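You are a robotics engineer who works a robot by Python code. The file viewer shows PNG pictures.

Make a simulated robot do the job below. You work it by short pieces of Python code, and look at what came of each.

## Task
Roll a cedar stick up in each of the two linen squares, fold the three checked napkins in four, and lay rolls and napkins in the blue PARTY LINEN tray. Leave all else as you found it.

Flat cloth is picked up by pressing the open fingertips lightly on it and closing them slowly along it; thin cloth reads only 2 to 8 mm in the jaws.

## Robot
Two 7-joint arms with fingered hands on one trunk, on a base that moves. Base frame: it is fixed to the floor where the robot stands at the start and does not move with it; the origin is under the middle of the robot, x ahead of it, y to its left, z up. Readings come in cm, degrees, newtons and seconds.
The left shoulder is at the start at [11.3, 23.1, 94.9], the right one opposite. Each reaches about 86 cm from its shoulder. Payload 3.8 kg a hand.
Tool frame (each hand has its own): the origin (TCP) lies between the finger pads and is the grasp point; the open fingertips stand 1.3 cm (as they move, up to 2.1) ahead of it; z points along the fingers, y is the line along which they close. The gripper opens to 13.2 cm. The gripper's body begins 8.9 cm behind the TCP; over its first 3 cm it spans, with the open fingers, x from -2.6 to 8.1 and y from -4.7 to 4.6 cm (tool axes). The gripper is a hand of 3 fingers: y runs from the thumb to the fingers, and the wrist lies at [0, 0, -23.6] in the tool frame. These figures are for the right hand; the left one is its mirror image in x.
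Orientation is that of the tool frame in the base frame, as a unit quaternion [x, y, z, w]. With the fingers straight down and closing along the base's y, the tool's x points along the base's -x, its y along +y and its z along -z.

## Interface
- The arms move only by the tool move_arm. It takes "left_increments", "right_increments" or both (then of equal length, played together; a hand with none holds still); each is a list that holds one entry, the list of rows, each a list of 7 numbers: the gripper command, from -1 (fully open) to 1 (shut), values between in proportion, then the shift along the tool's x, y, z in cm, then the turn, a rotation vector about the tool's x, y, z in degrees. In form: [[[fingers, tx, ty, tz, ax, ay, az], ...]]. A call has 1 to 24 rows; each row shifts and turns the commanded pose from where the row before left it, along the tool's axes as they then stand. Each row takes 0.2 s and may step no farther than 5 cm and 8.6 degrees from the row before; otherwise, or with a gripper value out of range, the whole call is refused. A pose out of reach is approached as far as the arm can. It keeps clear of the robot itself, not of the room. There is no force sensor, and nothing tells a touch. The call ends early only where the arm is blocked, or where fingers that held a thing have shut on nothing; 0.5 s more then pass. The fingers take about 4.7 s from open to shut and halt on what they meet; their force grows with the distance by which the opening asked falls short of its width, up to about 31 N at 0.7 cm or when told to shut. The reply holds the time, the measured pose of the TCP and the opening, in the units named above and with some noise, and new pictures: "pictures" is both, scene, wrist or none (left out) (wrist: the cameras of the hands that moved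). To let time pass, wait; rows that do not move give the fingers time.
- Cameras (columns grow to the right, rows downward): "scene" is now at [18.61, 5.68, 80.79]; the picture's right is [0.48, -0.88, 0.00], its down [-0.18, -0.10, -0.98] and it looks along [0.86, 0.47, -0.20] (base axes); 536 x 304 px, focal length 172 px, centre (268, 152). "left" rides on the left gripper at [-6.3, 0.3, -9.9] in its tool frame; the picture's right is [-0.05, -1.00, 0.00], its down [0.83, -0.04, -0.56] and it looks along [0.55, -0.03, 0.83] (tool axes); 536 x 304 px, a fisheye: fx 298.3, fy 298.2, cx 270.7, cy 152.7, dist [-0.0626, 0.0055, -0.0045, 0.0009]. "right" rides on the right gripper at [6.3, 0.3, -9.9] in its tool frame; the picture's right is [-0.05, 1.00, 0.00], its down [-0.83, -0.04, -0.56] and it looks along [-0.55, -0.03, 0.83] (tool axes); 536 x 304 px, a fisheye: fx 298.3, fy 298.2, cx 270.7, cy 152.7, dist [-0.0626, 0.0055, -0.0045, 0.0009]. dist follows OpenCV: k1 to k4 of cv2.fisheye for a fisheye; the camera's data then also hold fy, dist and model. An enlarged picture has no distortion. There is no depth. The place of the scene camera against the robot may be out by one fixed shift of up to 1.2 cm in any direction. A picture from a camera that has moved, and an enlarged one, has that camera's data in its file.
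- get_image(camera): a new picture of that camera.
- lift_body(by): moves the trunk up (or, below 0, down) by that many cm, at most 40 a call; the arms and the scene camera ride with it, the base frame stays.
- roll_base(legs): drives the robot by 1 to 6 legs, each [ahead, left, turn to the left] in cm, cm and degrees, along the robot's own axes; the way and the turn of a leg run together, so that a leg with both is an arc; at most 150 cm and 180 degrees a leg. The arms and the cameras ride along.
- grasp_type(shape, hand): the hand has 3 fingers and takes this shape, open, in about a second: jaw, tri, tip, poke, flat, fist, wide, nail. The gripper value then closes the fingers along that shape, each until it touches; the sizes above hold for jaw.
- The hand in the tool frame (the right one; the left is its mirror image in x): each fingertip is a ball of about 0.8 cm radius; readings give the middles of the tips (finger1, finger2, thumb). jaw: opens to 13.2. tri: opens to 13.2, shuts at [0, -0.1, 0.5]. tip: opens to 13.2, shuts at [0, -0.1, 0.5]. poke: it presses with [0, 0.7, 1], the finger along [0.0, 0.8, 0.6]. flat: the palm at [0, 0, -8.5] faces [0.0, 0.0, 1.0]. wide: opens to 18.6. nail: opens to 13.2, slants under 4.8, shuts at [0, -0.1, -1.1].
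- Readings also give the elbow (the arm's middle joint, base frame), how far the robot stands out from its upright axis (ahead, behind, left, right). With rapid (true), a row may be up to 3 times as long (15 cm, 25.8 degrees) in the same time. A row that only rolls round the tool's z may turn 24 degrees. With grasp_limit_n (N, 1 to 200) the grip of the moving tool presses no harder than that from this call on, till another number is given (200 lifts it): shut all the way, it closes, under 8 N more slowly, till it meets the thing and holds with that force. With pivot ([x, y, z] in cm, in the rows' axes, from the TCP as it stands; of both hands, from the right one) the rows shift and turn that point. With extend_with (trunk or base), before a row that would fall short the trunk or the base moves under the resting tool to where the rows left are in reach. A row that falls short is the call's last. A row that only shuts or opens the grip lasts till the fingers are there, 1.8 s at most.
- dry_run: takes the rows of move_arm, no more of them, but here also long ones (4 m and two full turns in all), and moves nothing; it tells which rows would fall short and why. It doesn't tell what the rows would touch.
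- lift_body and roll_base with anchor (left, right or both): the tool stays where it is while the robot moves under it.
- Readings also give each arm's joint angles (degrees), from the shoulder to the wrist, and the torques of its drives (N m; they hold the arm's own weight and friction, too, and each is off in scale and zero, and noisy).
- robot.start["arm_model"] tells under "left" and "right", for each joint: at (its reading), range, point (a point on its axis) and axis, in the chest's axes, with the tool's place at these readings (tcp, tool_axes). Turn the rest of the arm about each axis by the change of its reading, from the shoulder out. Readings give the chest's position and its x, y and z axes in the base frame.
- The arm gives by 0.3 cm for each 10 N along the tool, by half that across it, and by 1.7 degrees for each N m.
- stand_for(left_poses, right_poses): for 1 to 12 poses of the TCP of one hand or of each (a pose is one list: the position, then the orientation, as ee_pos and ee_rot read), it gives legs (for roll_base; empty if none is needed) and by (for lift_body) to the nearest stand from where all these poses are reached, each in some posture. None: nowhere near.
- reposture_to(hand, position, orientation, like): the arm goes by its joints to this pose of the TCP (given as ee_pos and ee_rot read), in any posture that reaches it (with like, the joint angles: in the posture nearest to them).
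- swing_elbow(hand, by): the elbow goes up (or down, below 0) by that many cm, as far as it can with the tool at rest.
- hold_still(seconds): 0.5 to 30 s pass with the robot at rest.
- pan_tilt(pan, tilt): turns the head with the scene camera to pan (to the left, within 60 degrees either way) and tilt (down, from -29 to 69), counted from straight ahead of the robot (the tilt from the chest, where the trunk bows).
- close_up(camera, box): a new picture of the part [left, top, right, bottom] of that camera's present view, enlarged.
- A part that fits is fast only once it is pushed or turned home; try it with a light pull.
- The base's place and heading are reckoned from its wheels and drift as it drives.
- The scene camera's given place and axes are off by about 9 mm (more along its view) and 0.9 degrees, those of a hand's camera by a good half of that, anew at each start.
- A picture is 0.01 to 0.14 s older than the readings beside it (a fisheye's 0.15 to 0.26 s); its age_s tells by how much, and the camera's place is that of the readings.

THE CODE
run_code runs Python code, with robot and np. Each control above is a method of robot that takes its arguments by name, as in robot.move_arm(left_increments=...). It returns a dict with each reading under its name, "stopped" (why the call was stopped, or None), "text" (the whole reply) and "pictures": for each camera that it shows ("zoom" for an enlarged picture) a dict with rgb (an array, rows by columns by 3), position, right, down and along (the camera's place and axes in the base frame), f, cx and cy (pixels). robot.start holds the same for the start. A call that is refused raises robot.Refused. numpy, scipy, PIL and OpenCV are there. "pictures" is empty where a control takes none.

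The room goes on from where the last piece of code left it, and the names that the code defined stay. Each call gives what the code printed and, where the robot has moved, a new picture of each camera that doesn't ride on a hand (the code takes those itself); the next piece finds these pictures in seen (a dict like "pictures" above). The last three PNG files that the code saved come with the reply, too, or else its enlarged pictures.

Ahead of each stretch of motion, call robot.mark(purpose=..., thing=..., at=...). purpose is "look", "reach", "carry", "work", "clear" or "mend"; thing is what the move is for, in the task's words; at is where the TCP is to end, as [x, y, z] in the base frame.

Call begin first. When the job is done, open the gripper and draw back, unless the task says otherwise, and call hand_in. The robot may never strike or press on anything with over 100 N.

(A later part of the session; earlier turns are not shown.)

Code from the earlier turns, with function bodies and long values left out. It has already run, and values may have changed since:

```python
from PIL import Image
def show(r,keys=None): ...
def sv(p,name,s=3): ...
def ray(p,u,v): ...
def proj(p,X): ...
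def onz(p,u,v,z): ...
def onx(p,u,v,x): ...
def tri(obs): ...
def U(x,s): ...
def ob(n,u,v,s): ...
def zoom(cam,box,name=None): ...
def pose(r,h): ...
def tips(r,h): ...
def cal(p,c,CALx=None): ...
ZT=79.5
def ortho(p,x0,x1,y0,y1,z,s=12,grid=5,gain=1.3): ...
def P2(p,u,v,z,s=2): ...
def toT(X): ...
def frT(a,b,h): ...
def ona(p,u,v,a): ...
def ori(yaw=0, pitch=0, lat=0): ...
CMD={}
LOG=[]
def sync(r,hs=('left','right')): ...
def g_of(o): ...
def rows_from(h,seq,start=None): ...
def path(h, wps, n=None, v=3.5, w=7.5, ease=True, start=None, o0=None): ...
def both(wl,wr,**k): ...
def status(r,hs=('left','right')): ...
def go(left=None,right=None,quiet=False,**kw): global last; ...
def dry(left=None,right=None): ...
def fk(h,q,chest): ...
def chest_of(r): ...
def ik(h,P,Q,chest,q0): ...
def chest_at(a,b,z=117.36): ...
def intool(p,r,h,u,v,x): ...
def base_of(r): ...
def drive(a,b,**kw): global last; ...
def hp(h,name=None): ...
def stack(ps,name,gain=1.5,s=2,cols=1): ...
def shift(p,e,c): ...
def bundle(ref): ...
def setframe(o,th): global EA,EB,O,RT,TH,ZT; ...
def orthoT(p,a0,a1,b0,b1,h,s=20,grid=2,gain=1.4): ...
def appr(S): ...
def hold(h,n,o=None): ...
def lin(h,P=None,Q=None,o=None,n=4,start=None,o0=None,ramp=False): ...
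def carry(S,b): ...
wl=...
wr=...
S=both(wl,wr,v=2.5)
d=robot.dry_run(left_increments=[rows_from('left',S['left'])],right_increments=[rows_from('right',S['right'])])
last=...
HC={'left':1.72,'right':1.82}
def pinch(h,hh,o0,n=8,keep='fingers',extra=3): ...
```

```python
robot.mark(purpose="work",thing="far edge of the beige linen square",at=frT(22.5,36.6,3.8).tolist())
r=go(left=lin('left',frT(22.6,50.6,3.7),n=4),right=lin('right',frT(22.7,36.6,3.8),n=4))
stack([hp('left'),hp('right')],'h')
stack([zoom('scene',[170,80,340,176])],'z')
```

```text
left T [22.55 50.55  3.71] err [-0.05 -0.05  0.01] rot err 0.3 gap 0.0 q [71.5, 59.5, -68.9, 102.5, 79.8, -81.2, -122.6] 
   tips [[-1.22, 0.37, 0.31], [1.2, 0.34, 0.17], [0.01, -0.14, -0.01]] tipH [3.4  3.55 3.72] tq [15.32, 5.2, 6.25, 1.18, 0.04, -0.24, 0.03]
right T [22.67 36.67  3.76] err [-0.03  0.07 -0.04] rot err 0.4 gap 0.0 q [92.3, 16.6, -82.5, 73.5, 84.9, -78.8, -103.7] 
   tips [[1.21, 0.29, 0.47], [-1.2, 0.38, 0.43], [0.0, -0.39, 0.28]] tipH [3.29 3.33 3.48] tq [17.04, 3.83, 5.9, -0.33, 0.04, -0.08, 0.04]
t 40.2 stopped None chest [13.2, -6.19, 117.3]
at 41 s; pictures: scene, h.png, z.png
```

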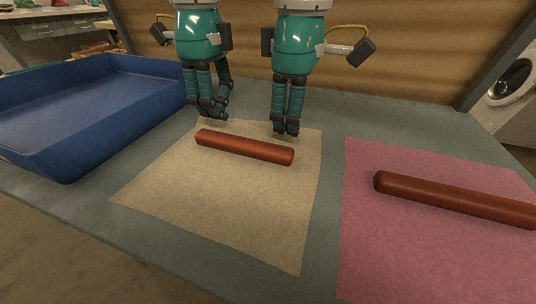

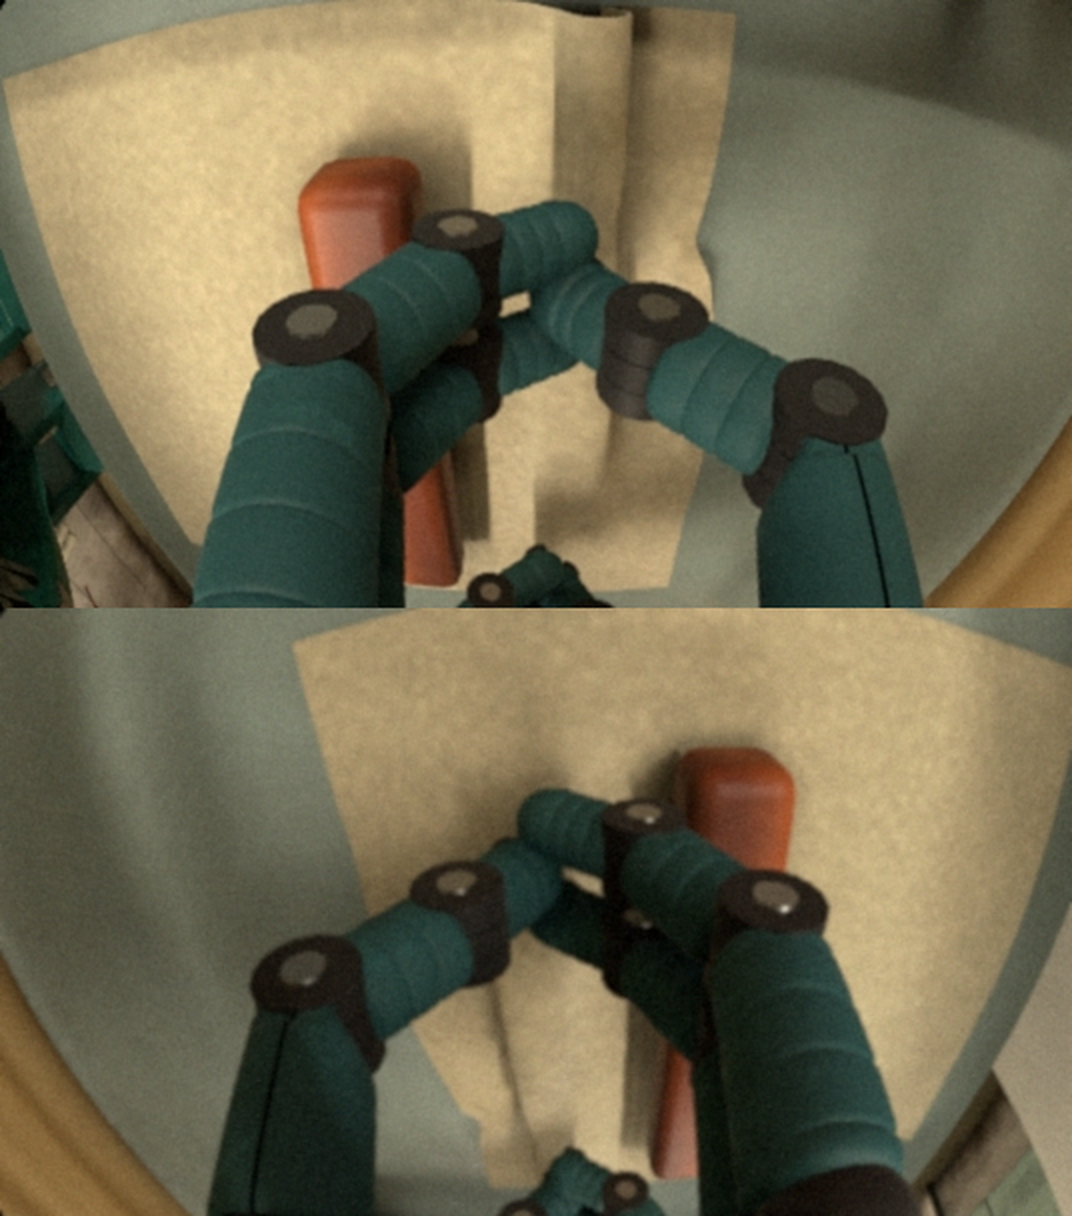

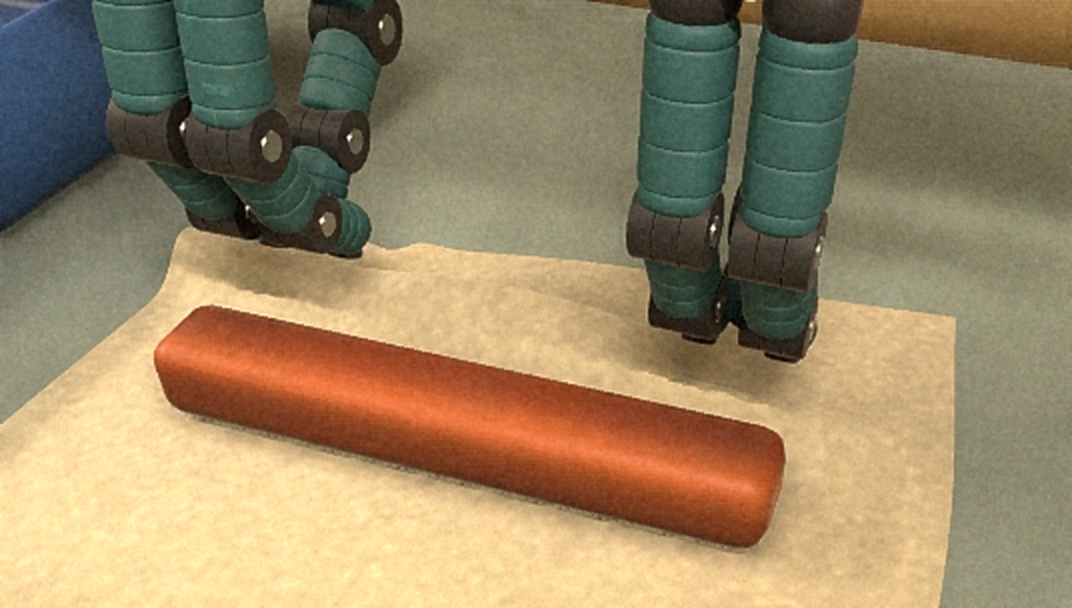

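```python
stack([zoom('left',[215,255,305,304]),zoom('right',[230,255,320,304]),zoom('scene',[190,97,235,123]),zoom('scene',[262,113,307,139]),zoom('left',[230,0,380,85]),zoom('left',[230,85,380,170])],'z',cols=2,s=1.5,gain=1.7)
```

```text
at 41 s; pictures: none, as the robot has not moved
```

View /workdir/runs/start0/z.png

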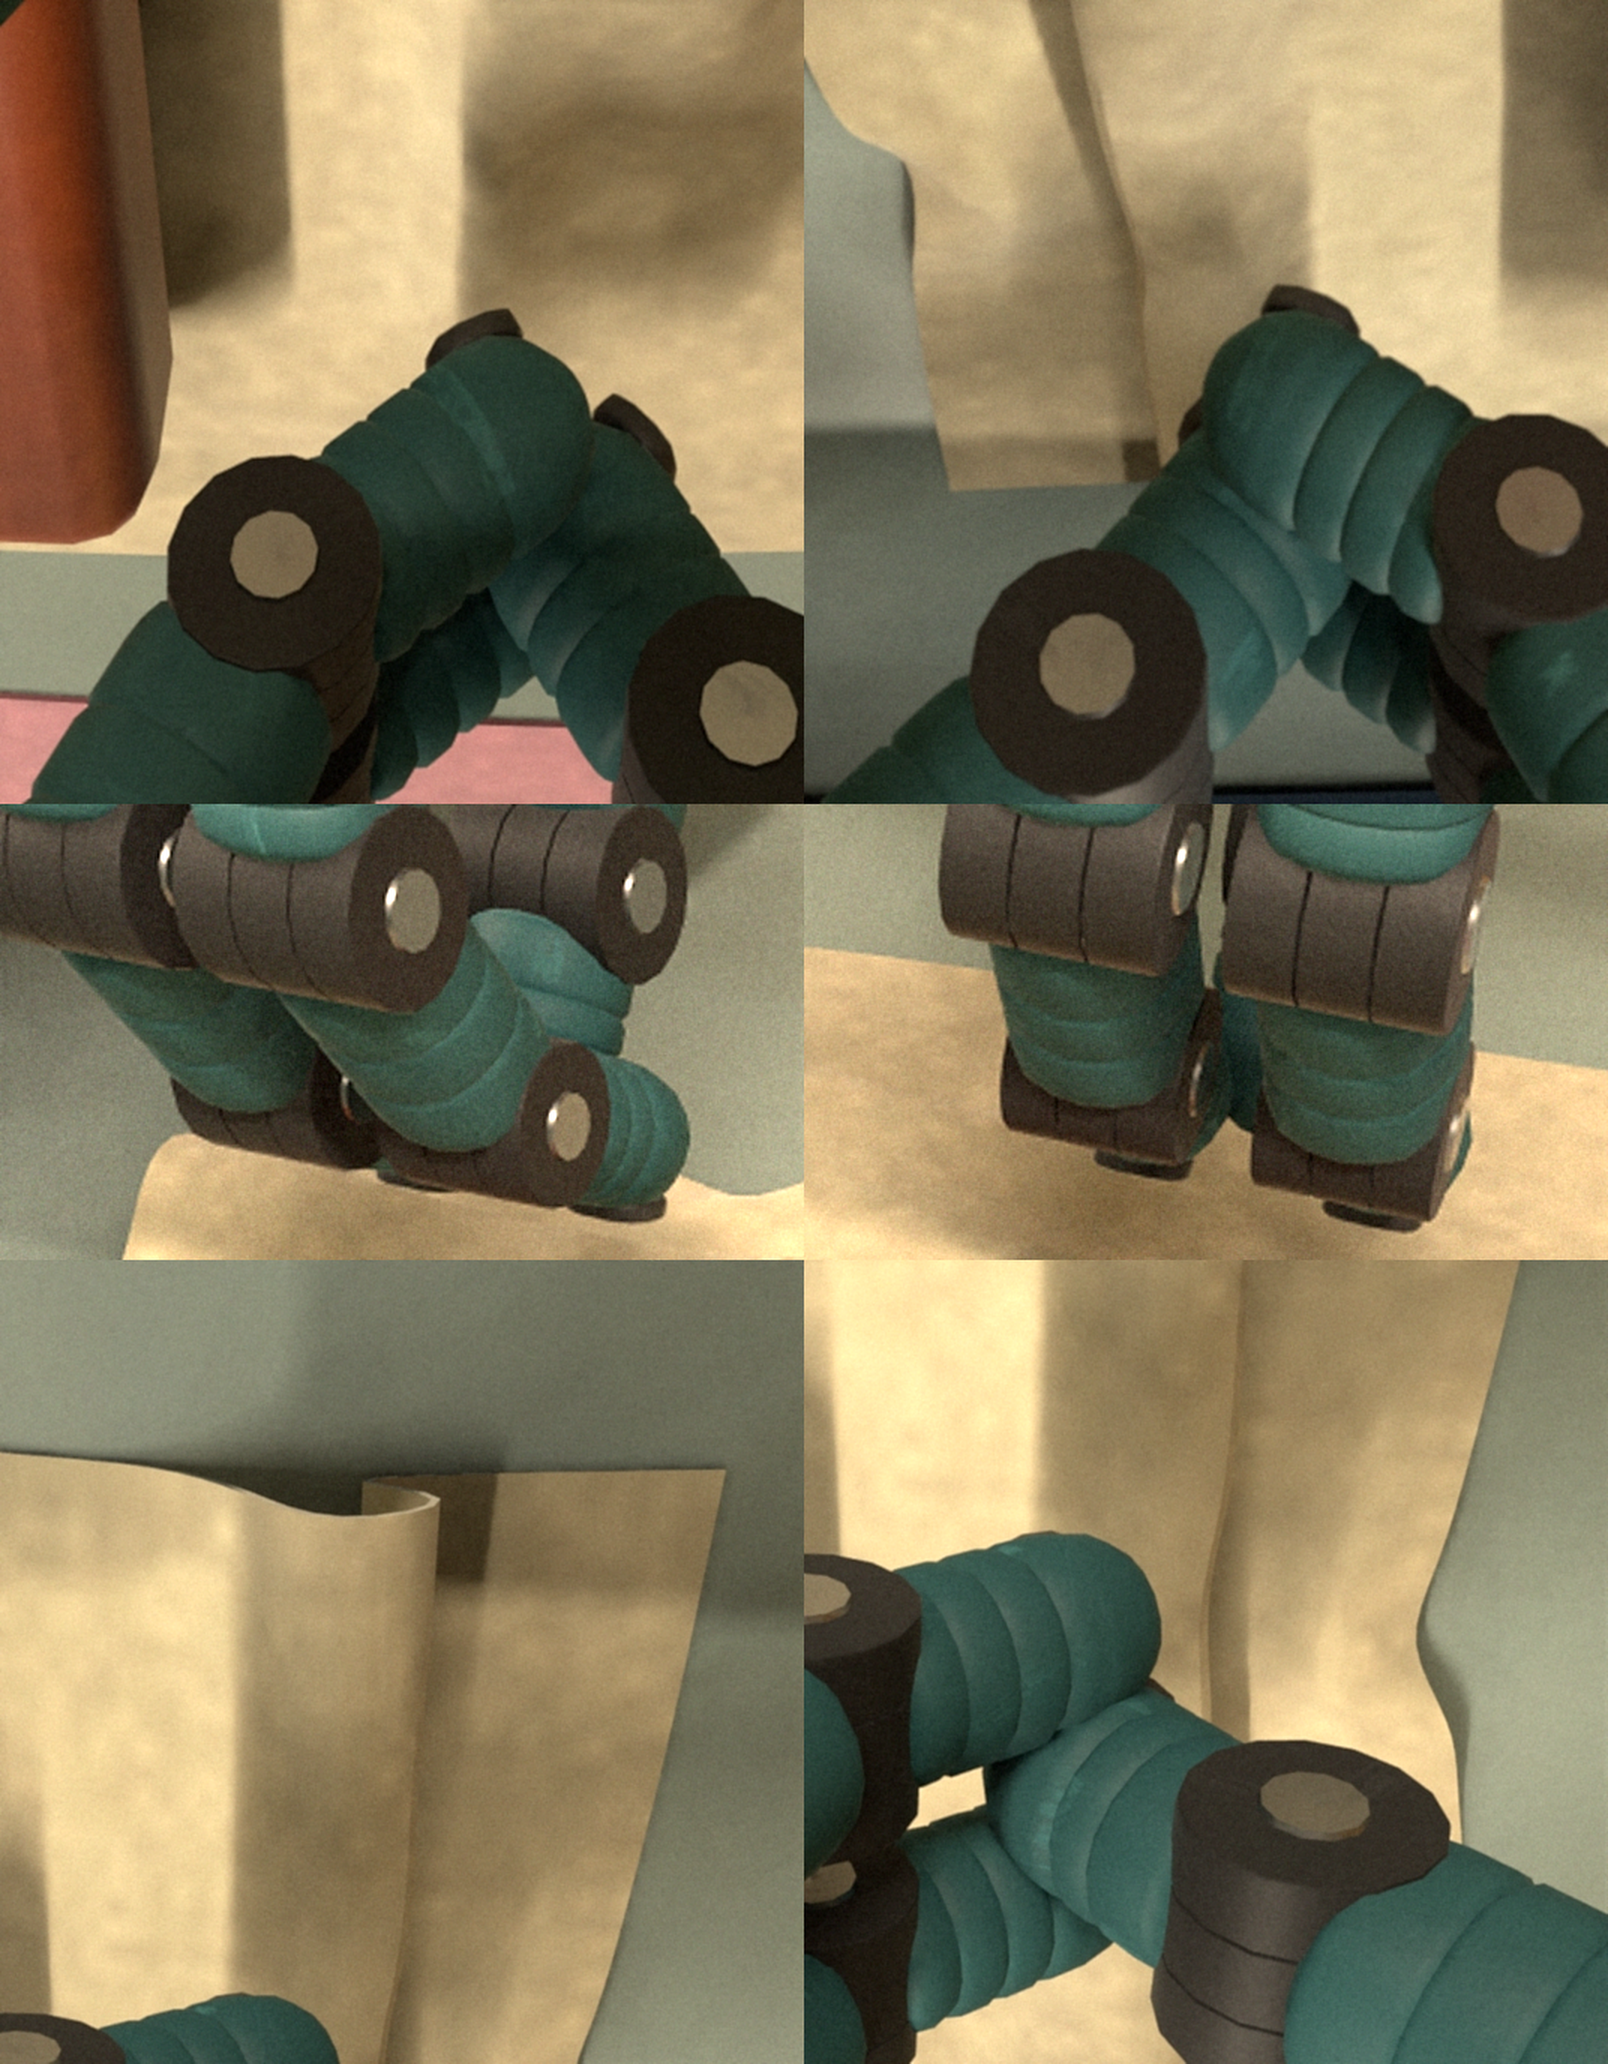

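```python
def sc(): return cal(robot.get_image(camera='scene')['pictures']['scene'],'scene')
def hc(h): return cal(hp(h),h)
stack([orthoT(p,0,32,28,59,0.25,s=20) for p in(sc(),hc('left'),hc('right'))],'o',gain=1,s=1,cols=3)
```

```text
at 41 s; pictures: o.png
```

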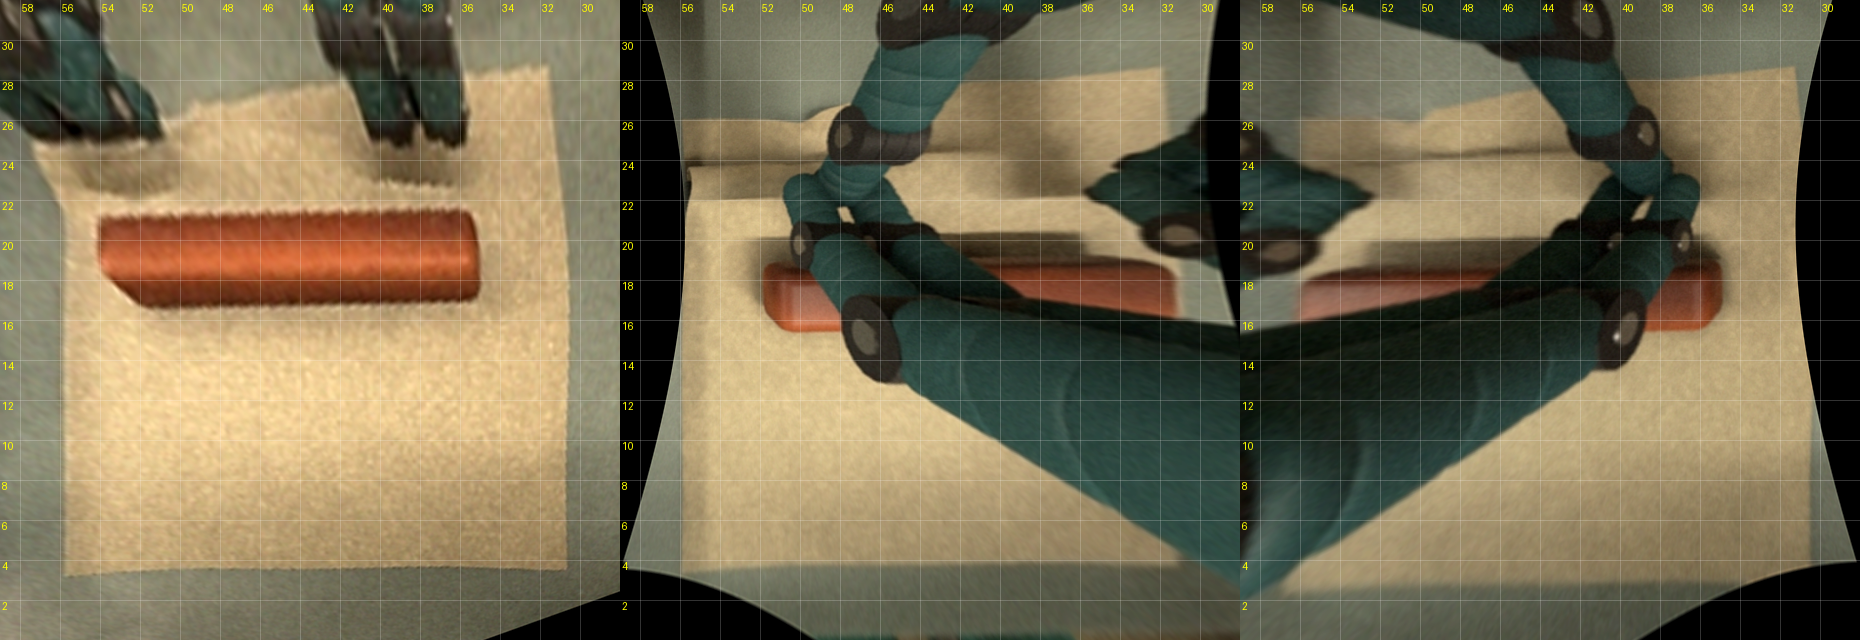

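```python
robot.mark(purpose="mend",thing="far edge of the beige linen square",at=frT(24.4,36.6,1.5).tolist())
Qp=ori(0,-1.8)
S=both([(frT(23.4,50.6,3.0),Qp,2.4),(frT(23.4,50.6,2.3),Qp,2.4)],[(frT(24.35,36.6,3.0),Qp,4.6),(frT(24.35,36.6,2.3),Qp,4.6)])
r=go(**S,quiet=True)
L=lin('left',frT(23.4,50.6,1.47),n=2); L+=lin('left',frT(24.35,50.6,1.45),o=4.5,n=5,start=L[-1][:2],ramp=True); L+=[L[-1]]
Rr=lin('right',frT(24.35,36.6,2.2),n=5); Rr+=lin('right',frT(24.35,36.6,1.55),n=2,start=Rr[-1][:2]); Rr+=[Rr[-1]]
r=go(left=L,right=Rr)
stack([hp('left'),hp('right')],'h')
```

```text
left T [24.27 50.63  1.41] err [-0.08  0.03 -0.04] rot err 0.3 gap 3.0 q [70.8, 55.9, -69.8, 95.6, 78.8, -80.2, -126.1] 
   tips [[-1.22, 1.55, 0.21], [1.23, 1.58, 0.21], [0.02, -1.59, 0.03]] tipH [1.25 1.24 1.33] tq [15.41, 4.34, 5.96, 1.11, 0.05, -0.26, 0.03]
right T [24.34 36.62  1.84] err [-0.01  0.02  0.29] rot err 0.3 gap 4.62 q [90.6, 14.0, -82.4, 65.9, 84.9, -77.9, -109.1] 
   tips [[1.25, 3.11, 0.52], [-1.16, 3.08, 0.56], [-0.03, -3.04, 0.42]] tipH [1.4  1.36 1.34] tq [14.63, 2.89, 4.02, 0.34, 0.03, 0.31, 0.08]
t 45.5 stopped None chest [13.16, -6.2, 117.3]
at 46 s; pictures: scene, h.png
```

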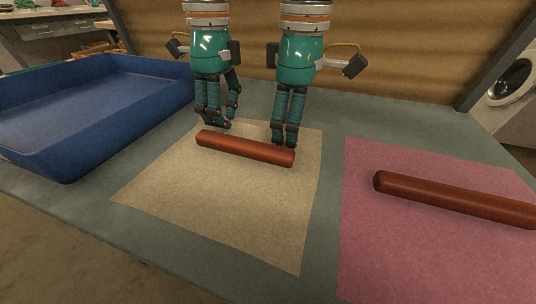

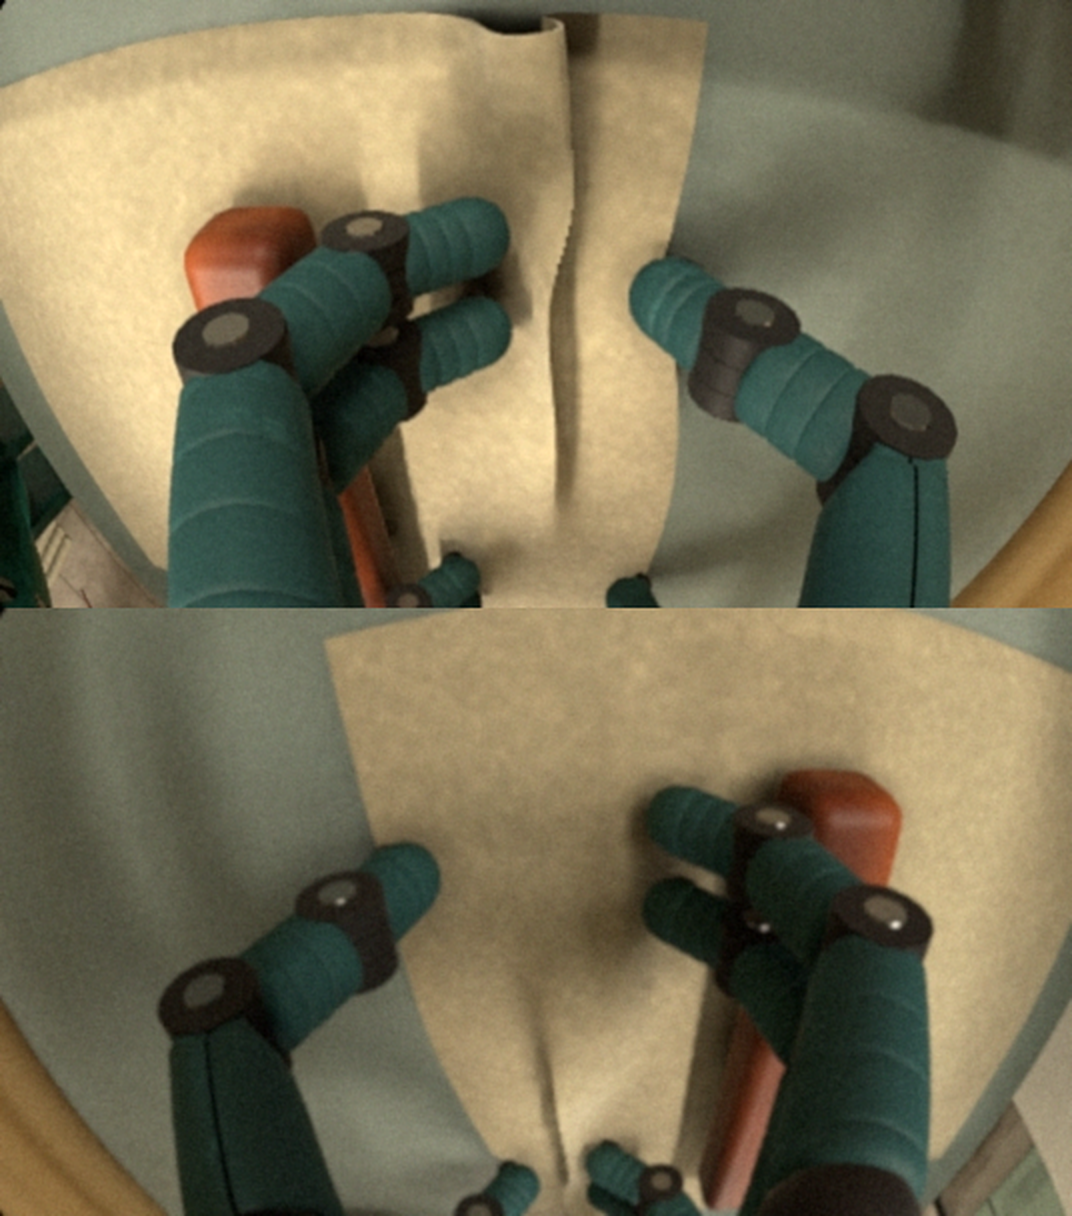

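```python
def now(hs=('left','right')):
    global last
    r=robot.get_image(camera='scene'); 
    if 'left_ee_pos' in r: last=r; status(r,hs)
    else: print(r.keys())
    return r
r=now()
stack([hp('left'),hp('right')],'h')
```

```text
dict_keys(['stopped', 'text', 'taken', 'pictures'])
at 46 s; pictures: h.png
```

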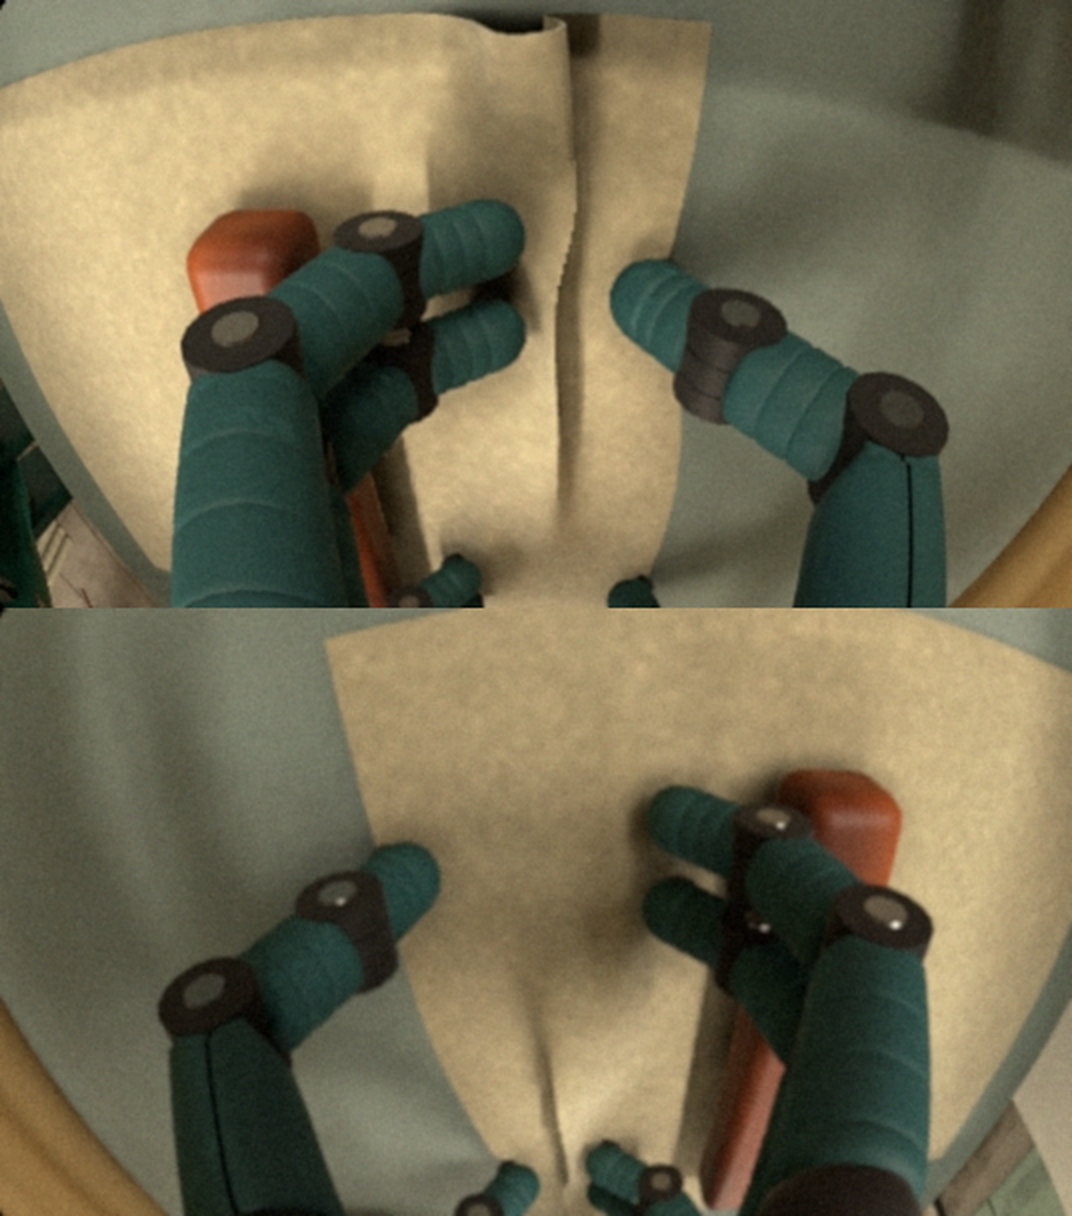

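```python
def now(hs=('left','right')):
    global last
    r=robot.hold_still(seconds=0.5); last=r; status(r,hs); return r
r=now()
for x in LOG[-2:]: status(x,['left'])
```

```text
left T [24.27 50.6   1.63] err [-0.08 -0.    0.18] rot err 0.3 gap 2.32 q [71.0, 56.0, -69.7, 95.7, 78.9, -80.3, -126.1] 
   tips [[-1.23, 1.59, 0.35], [1.17, 1.65, 0.48], [-0.02, -1.88, 0.26]] tipH [1.33 1.2  1.31] tq [14.26, 4.73, 5.22, 1.31, -0.15, -0.11, 0.11]
right T [24.32 36.63  1.87] err [-0.03  0.03  0.32] rot err 0.6 gap 4.52 q [90.6, 14.0, -82.5, 66.0, 84.7, -77.8, -109.0] 
   tips [[1.25, 3.11, 0.52], [-1.16, 3.08, 0.56], [-0.03, -3.04, 0.42]] tipH [1.42 1.38 1.39] tq [14.08, 2.97, 4.01, 0.36, 0.03, 0.38, 0.05]
t 46.2 stopped None chest [13.13, -6.19, 117.3]
left T [23.37 50.58  2.3 ] err [-0.98 -0.02  0.85] rot err 0.2 gap 2.24 q [71.0, 57.4, -69.5, 98.7, 79.2, -80.8, -124.5] 
   tips [[-1.23, 1.95, 0.64], [1.23, 1.99, 0.5], [0.02, -2.04, 0.53]] tipH [1.72 1.86 1.71] tq [14.79, 4.61, 6.14, 1.28, -0.06, -0.16, 0.1]
t 43.4 stopped None chest [13.2, -6.18, 117.31]
left T [24.27 50.63  1.41] err [-0.08  0.03 -0.04] rot err 0.3 gap 3.0 q [70.8, 55.9, -69.8, 95.6, 78.8, -80.2, -126.1] 
   tips [[-1.22, 1.55, 0.21], [1.23, 1.58, 0.21], [0.02, -1.59, 0.03]] tipH [1.25 1.24 1.33] tq [15.41, 4.34, 5.96, 1.11, 0.05, -0.26, 0.03]
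t 45.5 stopped None chest [13.16, -6.2, 117.3]
at 46 s; pictures: scene
```

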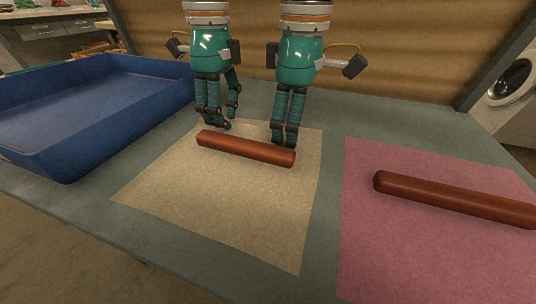

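```python
robot.mark(purpose="work",thing="far edge of the beige linen square",at=frT(22.7,36.6,1.55).tolist())
Rr=lin('right',frT(23.5,36.6,1.55),ori(0,-2.2),o=2.3,n=6,ramp=True)
L=lin('left',frT(24.3,50.6,2.5),o=2.4,n=2); L+=[(L[-1][0],L[-1][1],3.2)]*4
r=go(left=L,right=Rr)
stack([hp('left'),hp('right')],'h')
```

```text
left T [24.23 50.6   2.57] err [-0.07  0.    0.07] rot err 0.2 gap 3.12 q [71.6, 56.7, -69.2, 96.7, 79.7, -81.3, -125.7] 
   tips [[-1.18, 2.41, 0.57], [1.15, 2.35, 0.39], [0.06, -2.51, 0.34]] tipH [2.08 2.25 2.15] tq [15.91, 5.17, 6.32, 1.46, -0.06, -0.18, 0.11]
right T [23.5  36.68  1.57] err [-0.    0.08  0.02] rot err 0.4 gap 1.6 q [90.2, 14.3, -82.5, 67.7, 84.7, -78.1, -107.7] 
   tips [[1.16, 0.99, 0.24], [-1.14, 0.84, 0.16], [0.01, -0.66, -0.14]] tipH [1.37 1.43 1.69] tq [16.37, 2.9, 5.52, -0.3, -0.03, -0.04, 0.0]
t 47.9 stopped None chest [13.18, -6.16, 117.3]
at 48 s; pictures: scene, h.png
```

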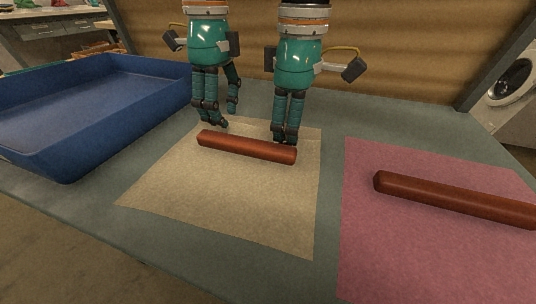

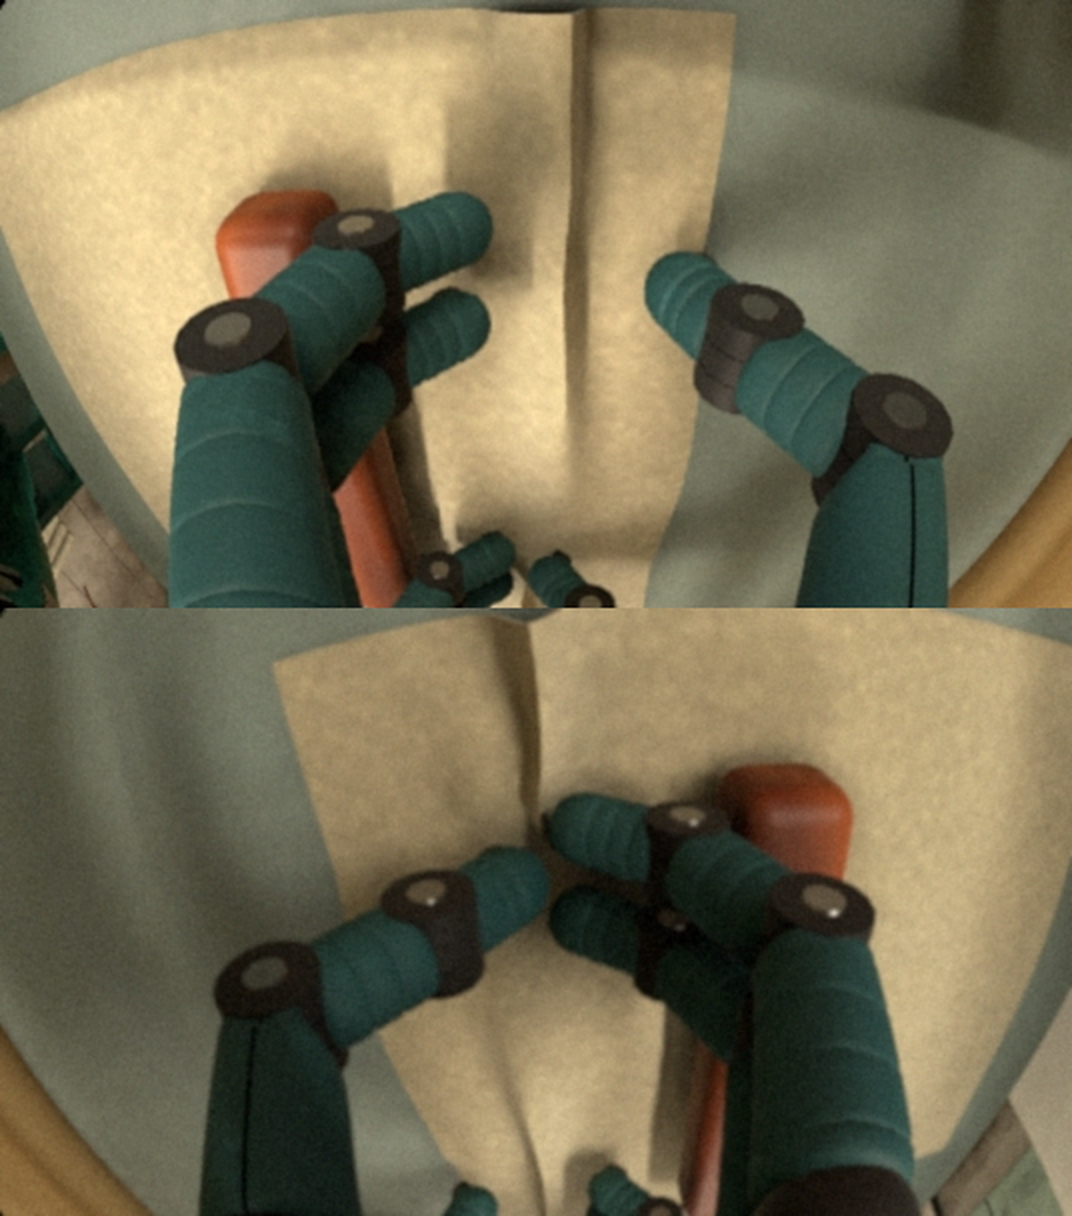

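```python
stack([zoom('left',[215,253,305,304]),zoom('right',[220,90,340,158]),zoom('scene',[255,110,330,153]),zoom('right',[130,0,330,113])],'z',cols=2,s=1.5,gain=1.7)
stack([orthoT(p,0,32,28,59,0.25,s=20) for p in(sc(),hc('left'),hc('right'))],'o',gain=1,s=1,cols=3)
```

```text
Traceback (most recent call last):
  File "code34", line 2, in <module>
    stack([zoom('left',[215,253,305,304]),zoom('right',[220,90,340,158]),zoom('scene',[255,110,330,153]),zoom('right',[130,0,330,113])],'z',cols=2,s=1.5,gain=1.7)
    ~~~~~^^^^^^^^^^^^^^^^^^^^^^^^^^^^^^^^^^^^^^^^^^^^^^^^^^^^^^^^^^^^^^^^^^^^^^^^^^^^^^^^^^^^^^^^^^^^^^^^^^^^^^^^^^^^^^^^^^^^^^^^^^^^^^^^^^^^^^^^^^^^^^^^^^^^^^^^^
  File "code18", line 21, in stack
    im=np.vstack([np.hstack(a[i:i+cols]) for i in range(0,len(a),cols)])
                  ~~~~~~~~~^^^^^^^^^^^^^
ValueError: all the input array dimensions except for the concatenation axis must match exactly, but along dimension 0, the array at index 0 has size 304 and the array at index 1 has size 536
at 48 s; pictures: 097_zoom.png, 098_zoom.png, 099_zoom.png
```

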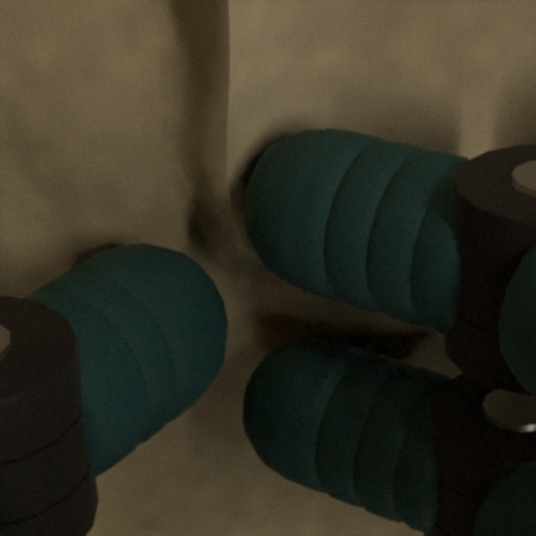

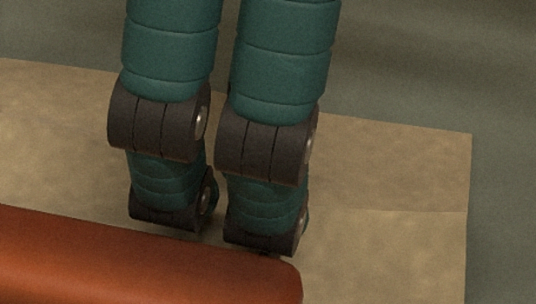

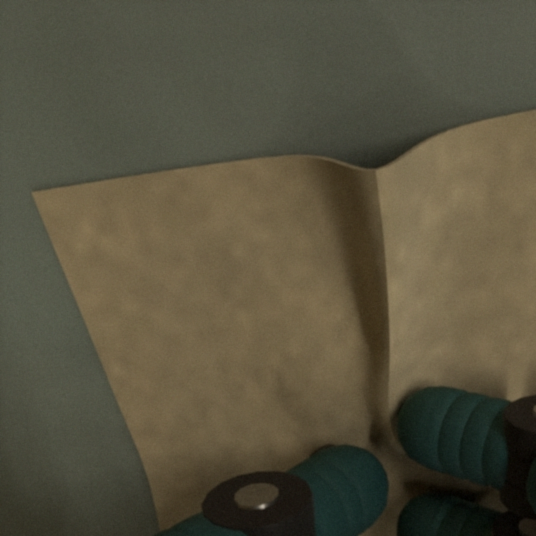

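```python
def stack(ps,name,gain=1.5,s=2,cols=1):
    a=[p['rgb'] if isinstance(p,dict) else p for p in ps]
    while len(a)%cols: a.append(a[0]*0)
    rows=[]
    for i in range(0,len(a),cols):
        H=max(x.shape[0] for x in a[i:i+cols]); rows.append(np.hstack([np.pad(x,((0,H-x.shape[0]),(0,0),(0,0))) for x in a[i:i+cols]]))
    W=max(x.shape[1] for x in rows); im=np.vstack([np.pad(x,((0,0),(0,W-x.shape[1]),(0,0))) for x in rows])
    im=Image.fromarray(np.clip(im*gain,0,255).astype(np.uint8)); im.resize((int(im.width*s),int(im.height*s)),Image.LANCZOS).save(name+'.png')
stack([zoom('left',[215,253,305,304]),zoom('left',[200,0,400,113])],'z',cols=2,s=1.5,gain=1.7)
stack([orthoT(p,0,32,28,59,0.25,s=20) for p in(sc(),hc('left'),hc('right'))],'o',gain=1,s=1,cols=3)
```

```text
at 48 s; pictures: z.png, o.png
```

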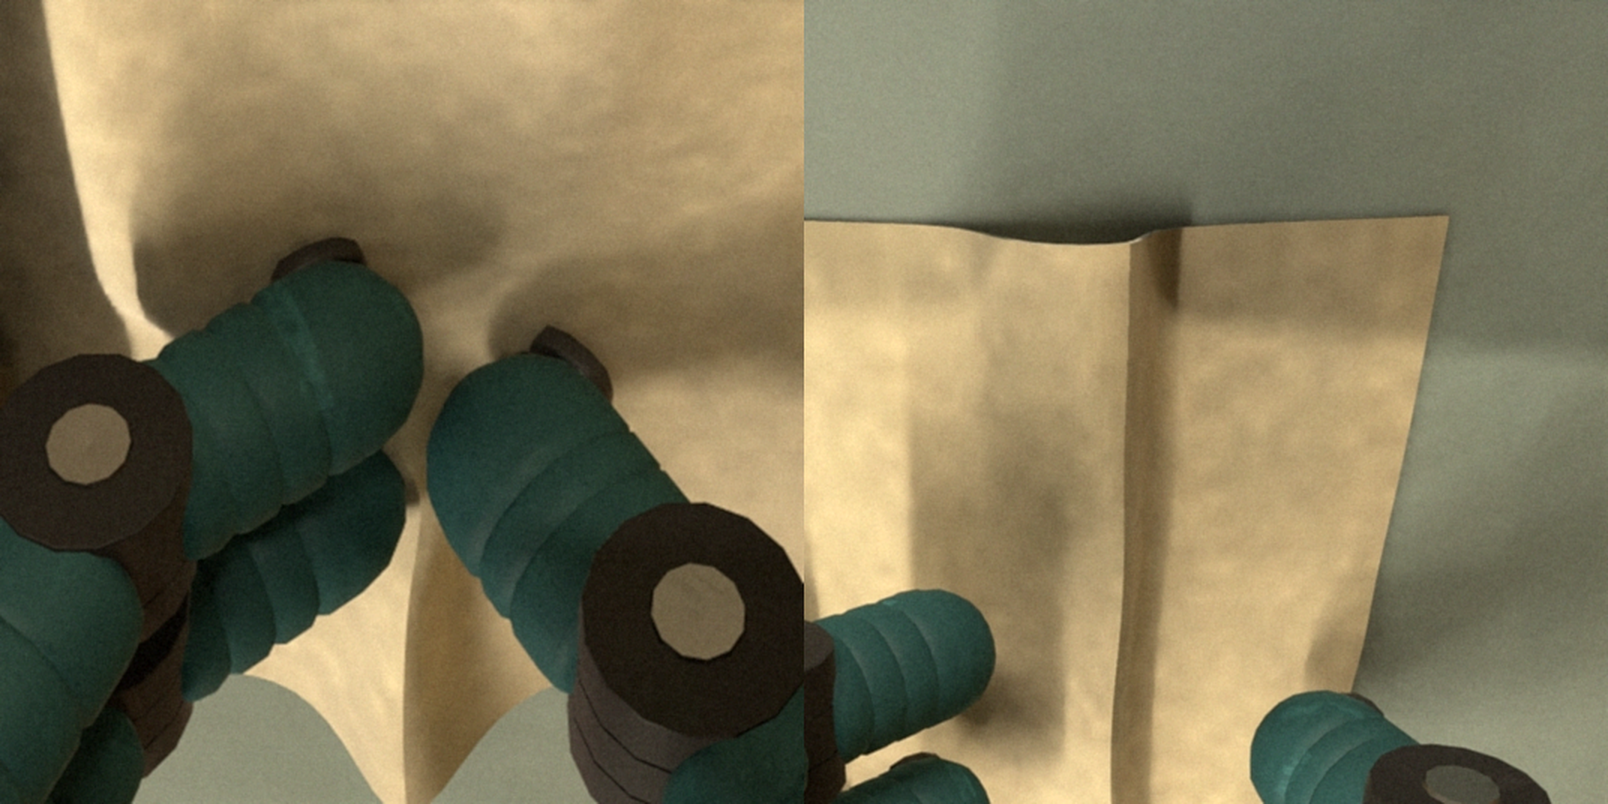

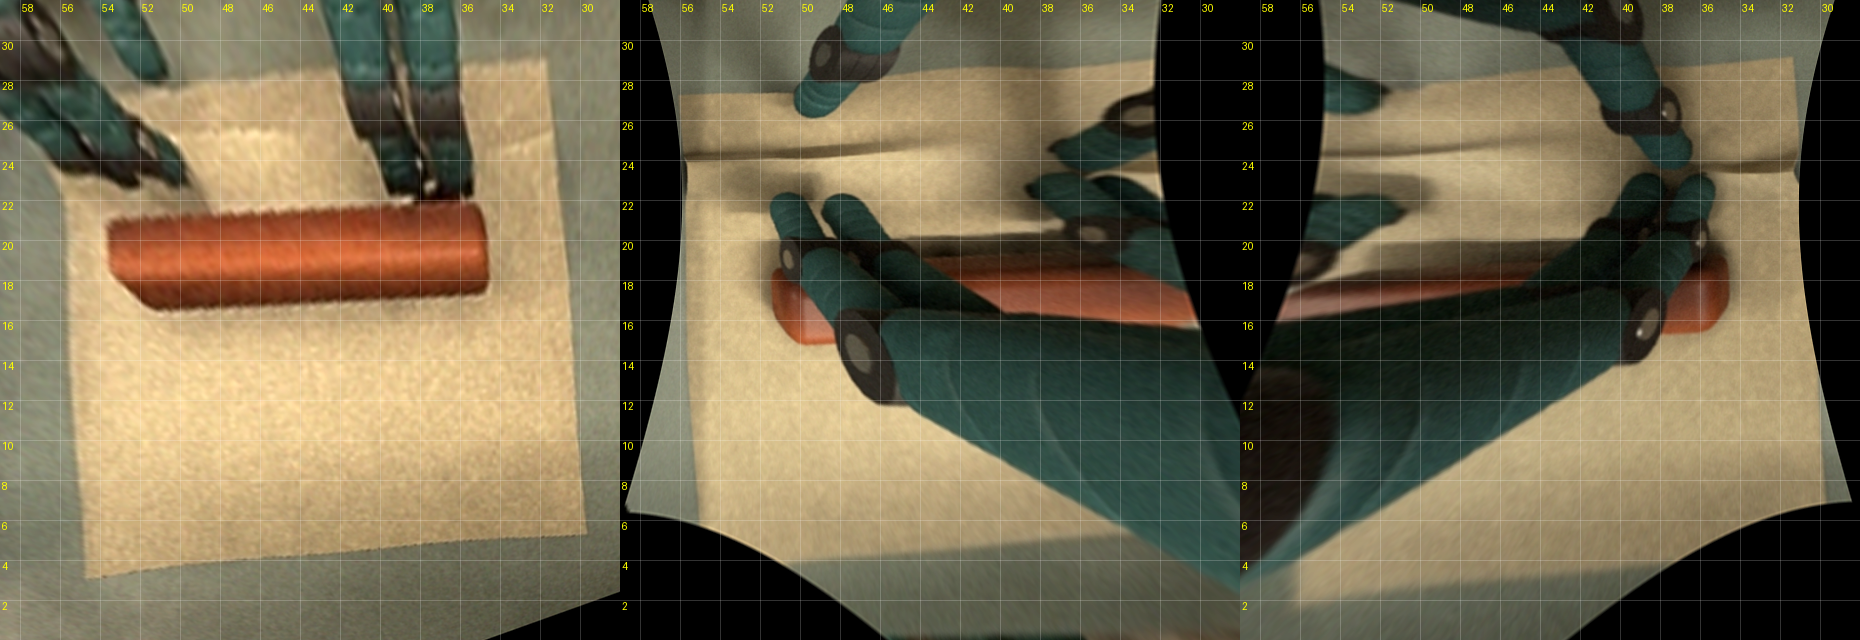

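```python
r=now()
p=hc('right'); print(proj(p,tips(last,'right')))
p=cal(zoom('left',[215,253,305,304]),'left'); print(proj(p,tips(last,'right'))*1.5, p['f'])
for n,u,v in [('f2 ball',320,365),('th ball',525,455),('f dip',88,444),('t dip',698,610),('f nail',335,238),('t nail',550,327)]:
    x={'f2 ball':-1.2,'th ball':0,'f dip':-2.2,'t dip':-1,'f nail':-1.5,'t nail':-.3}[n]
    print(n,intool(p,last,'right',u/1.5,v/1.5,x))
```

```text
left T [24.21 50.6   2.51] err [-0.09  0.    0.01] rot err 0.2 gap 3.12 q [71.5, 56.6, -69.2, 96.6, 79.6, -81.2, -125.8] 
   tips [[-1.18, 2.41, 0.57], [1.15, 2.35, 0.39], [0.06, -2.51, 0.34]] tipH [2.02 2.19 2.09] tq [15.41, 4.49, 6.16, 1.33, -0.05, -0.17, 0.1]
right T [23.5  36.71  1.71] err [-0.    0.11  0.16] rot err 0.3 gap 1.16 q [90.3, 14.3, -82.4, 67.6, 84.8, -78.1, -107.8] 
   tips [[1.25, 1.09, 0.45], [-1.22, 0.95, 0.35], [0.0, -1.13, 0.15]] tipH [1.3  1.39 1.52] tq [15.11, 3.4, 4.25, 0.09, 0.05, 0.02, 0.07]
t 48.7 stopped None chest [13.15, -6.18, 117.31]
[[295.55 104.69]
 [292.94 154.42]
 [245.03 135.95]]
[[296.05 572.09]
 [310.66 429.75]
 [550.45 536.13]] 1569.3
f2 ball [-1.2   0.91  0.95]
th ball [ 0.   -0.92  0.87]
f dip [-2.2   2.66 -0.38]
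t dip [-1.   -2.24 -0.96]
f nail [-1.5   0.84  1.97]
t nail [-0.3  -1.15  1.92]
at 49 s; pictures: scene, 107_zoom.png
```

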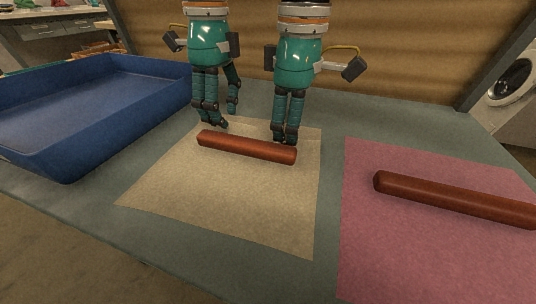

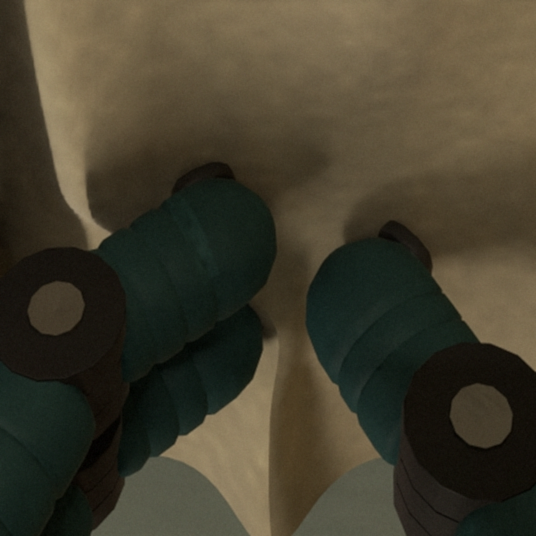

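```python
def F(c,u,v,h):
    ps=np.radians(c[2]); return frT(c[0]+u*np.cos(ps)-v*np.sin(ps),c[1]+u*np.sin(ps)+v*np.cos(ps),h)
SG={'left':1,'right':-1}
c0=(18.25,43.2,2.8); V=5.9
robot.mark(purpose="mend",thing="cedar stick on the beige square",at=F(c0,0,-V,2.4).tolist())
W={}
for h in SG:
    t=toT(CMD[h][0])
    W[h]=[(frT(t[0],t[1],4.0),None,None),(frT(t[0]-1.2,t[1],5.3),ori(1,0),3.6),(F(c0,0.3,SG[h]*V,5.0),ori(c0[2],0),4.8),(F(c0,0,SG[h]*V,2.45),ori(c0[2],0),4.8)]
S=both(W['left'],W['right'],v=1.5); print(len(S['left']))
def ok(S):
    d=robot.dry_run(**{h+'_increments':[rows_from(h,s if len(s)<=24 else [s[int(round(i))] for i in np.linspace(0,len(s)-1,24)])] for h,s in S.items()})
    good='every row is in reach' in d['text']
    if not good: print(d['text'])
    return good
if ok(S):
    r=go(**S); stack([hp('left'),hp('right')],'h')
```

```text
11
left T [17.87 49.07  2.5 ] err [-0.09 -0.03  0.05] rot err 0.4 gap 4.68 q [67.8, 61.0, -69.0, 113.4, 74.8, -80.6, -110.8] 
   tips [[-1.13, 3.13, 0.6], [1.22, 3.19, 0.56], [-0.03, -3.34, 0.33]] tipH [1.9  1.95 2.16] tq [13.8, 4.85, 5.86, 1.63, -0.09, -0.16, 0.1]
right T [18.55 37.34  2.42] err [ 0.01  0.04 -0.03] rot err 0.3 gap 4.72 q [91.1, 16.9, -84.2, 82.3, 81.6, -77.7, -97.4] 
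   tips [[1.22, 3.22, 0.46], [-1.21, 3.19, 0.5], [-0.03, -3.19, 0.41]] tipH [1.95 1.92 2.01] tq [16.23, 3.77, 6.27, 0.46, 0.04, -0.08, 0.08]
t 51.4 stopped None chest [13.2, -6.17, 117.29]
at 51 s; pictures: scene, h.png
```

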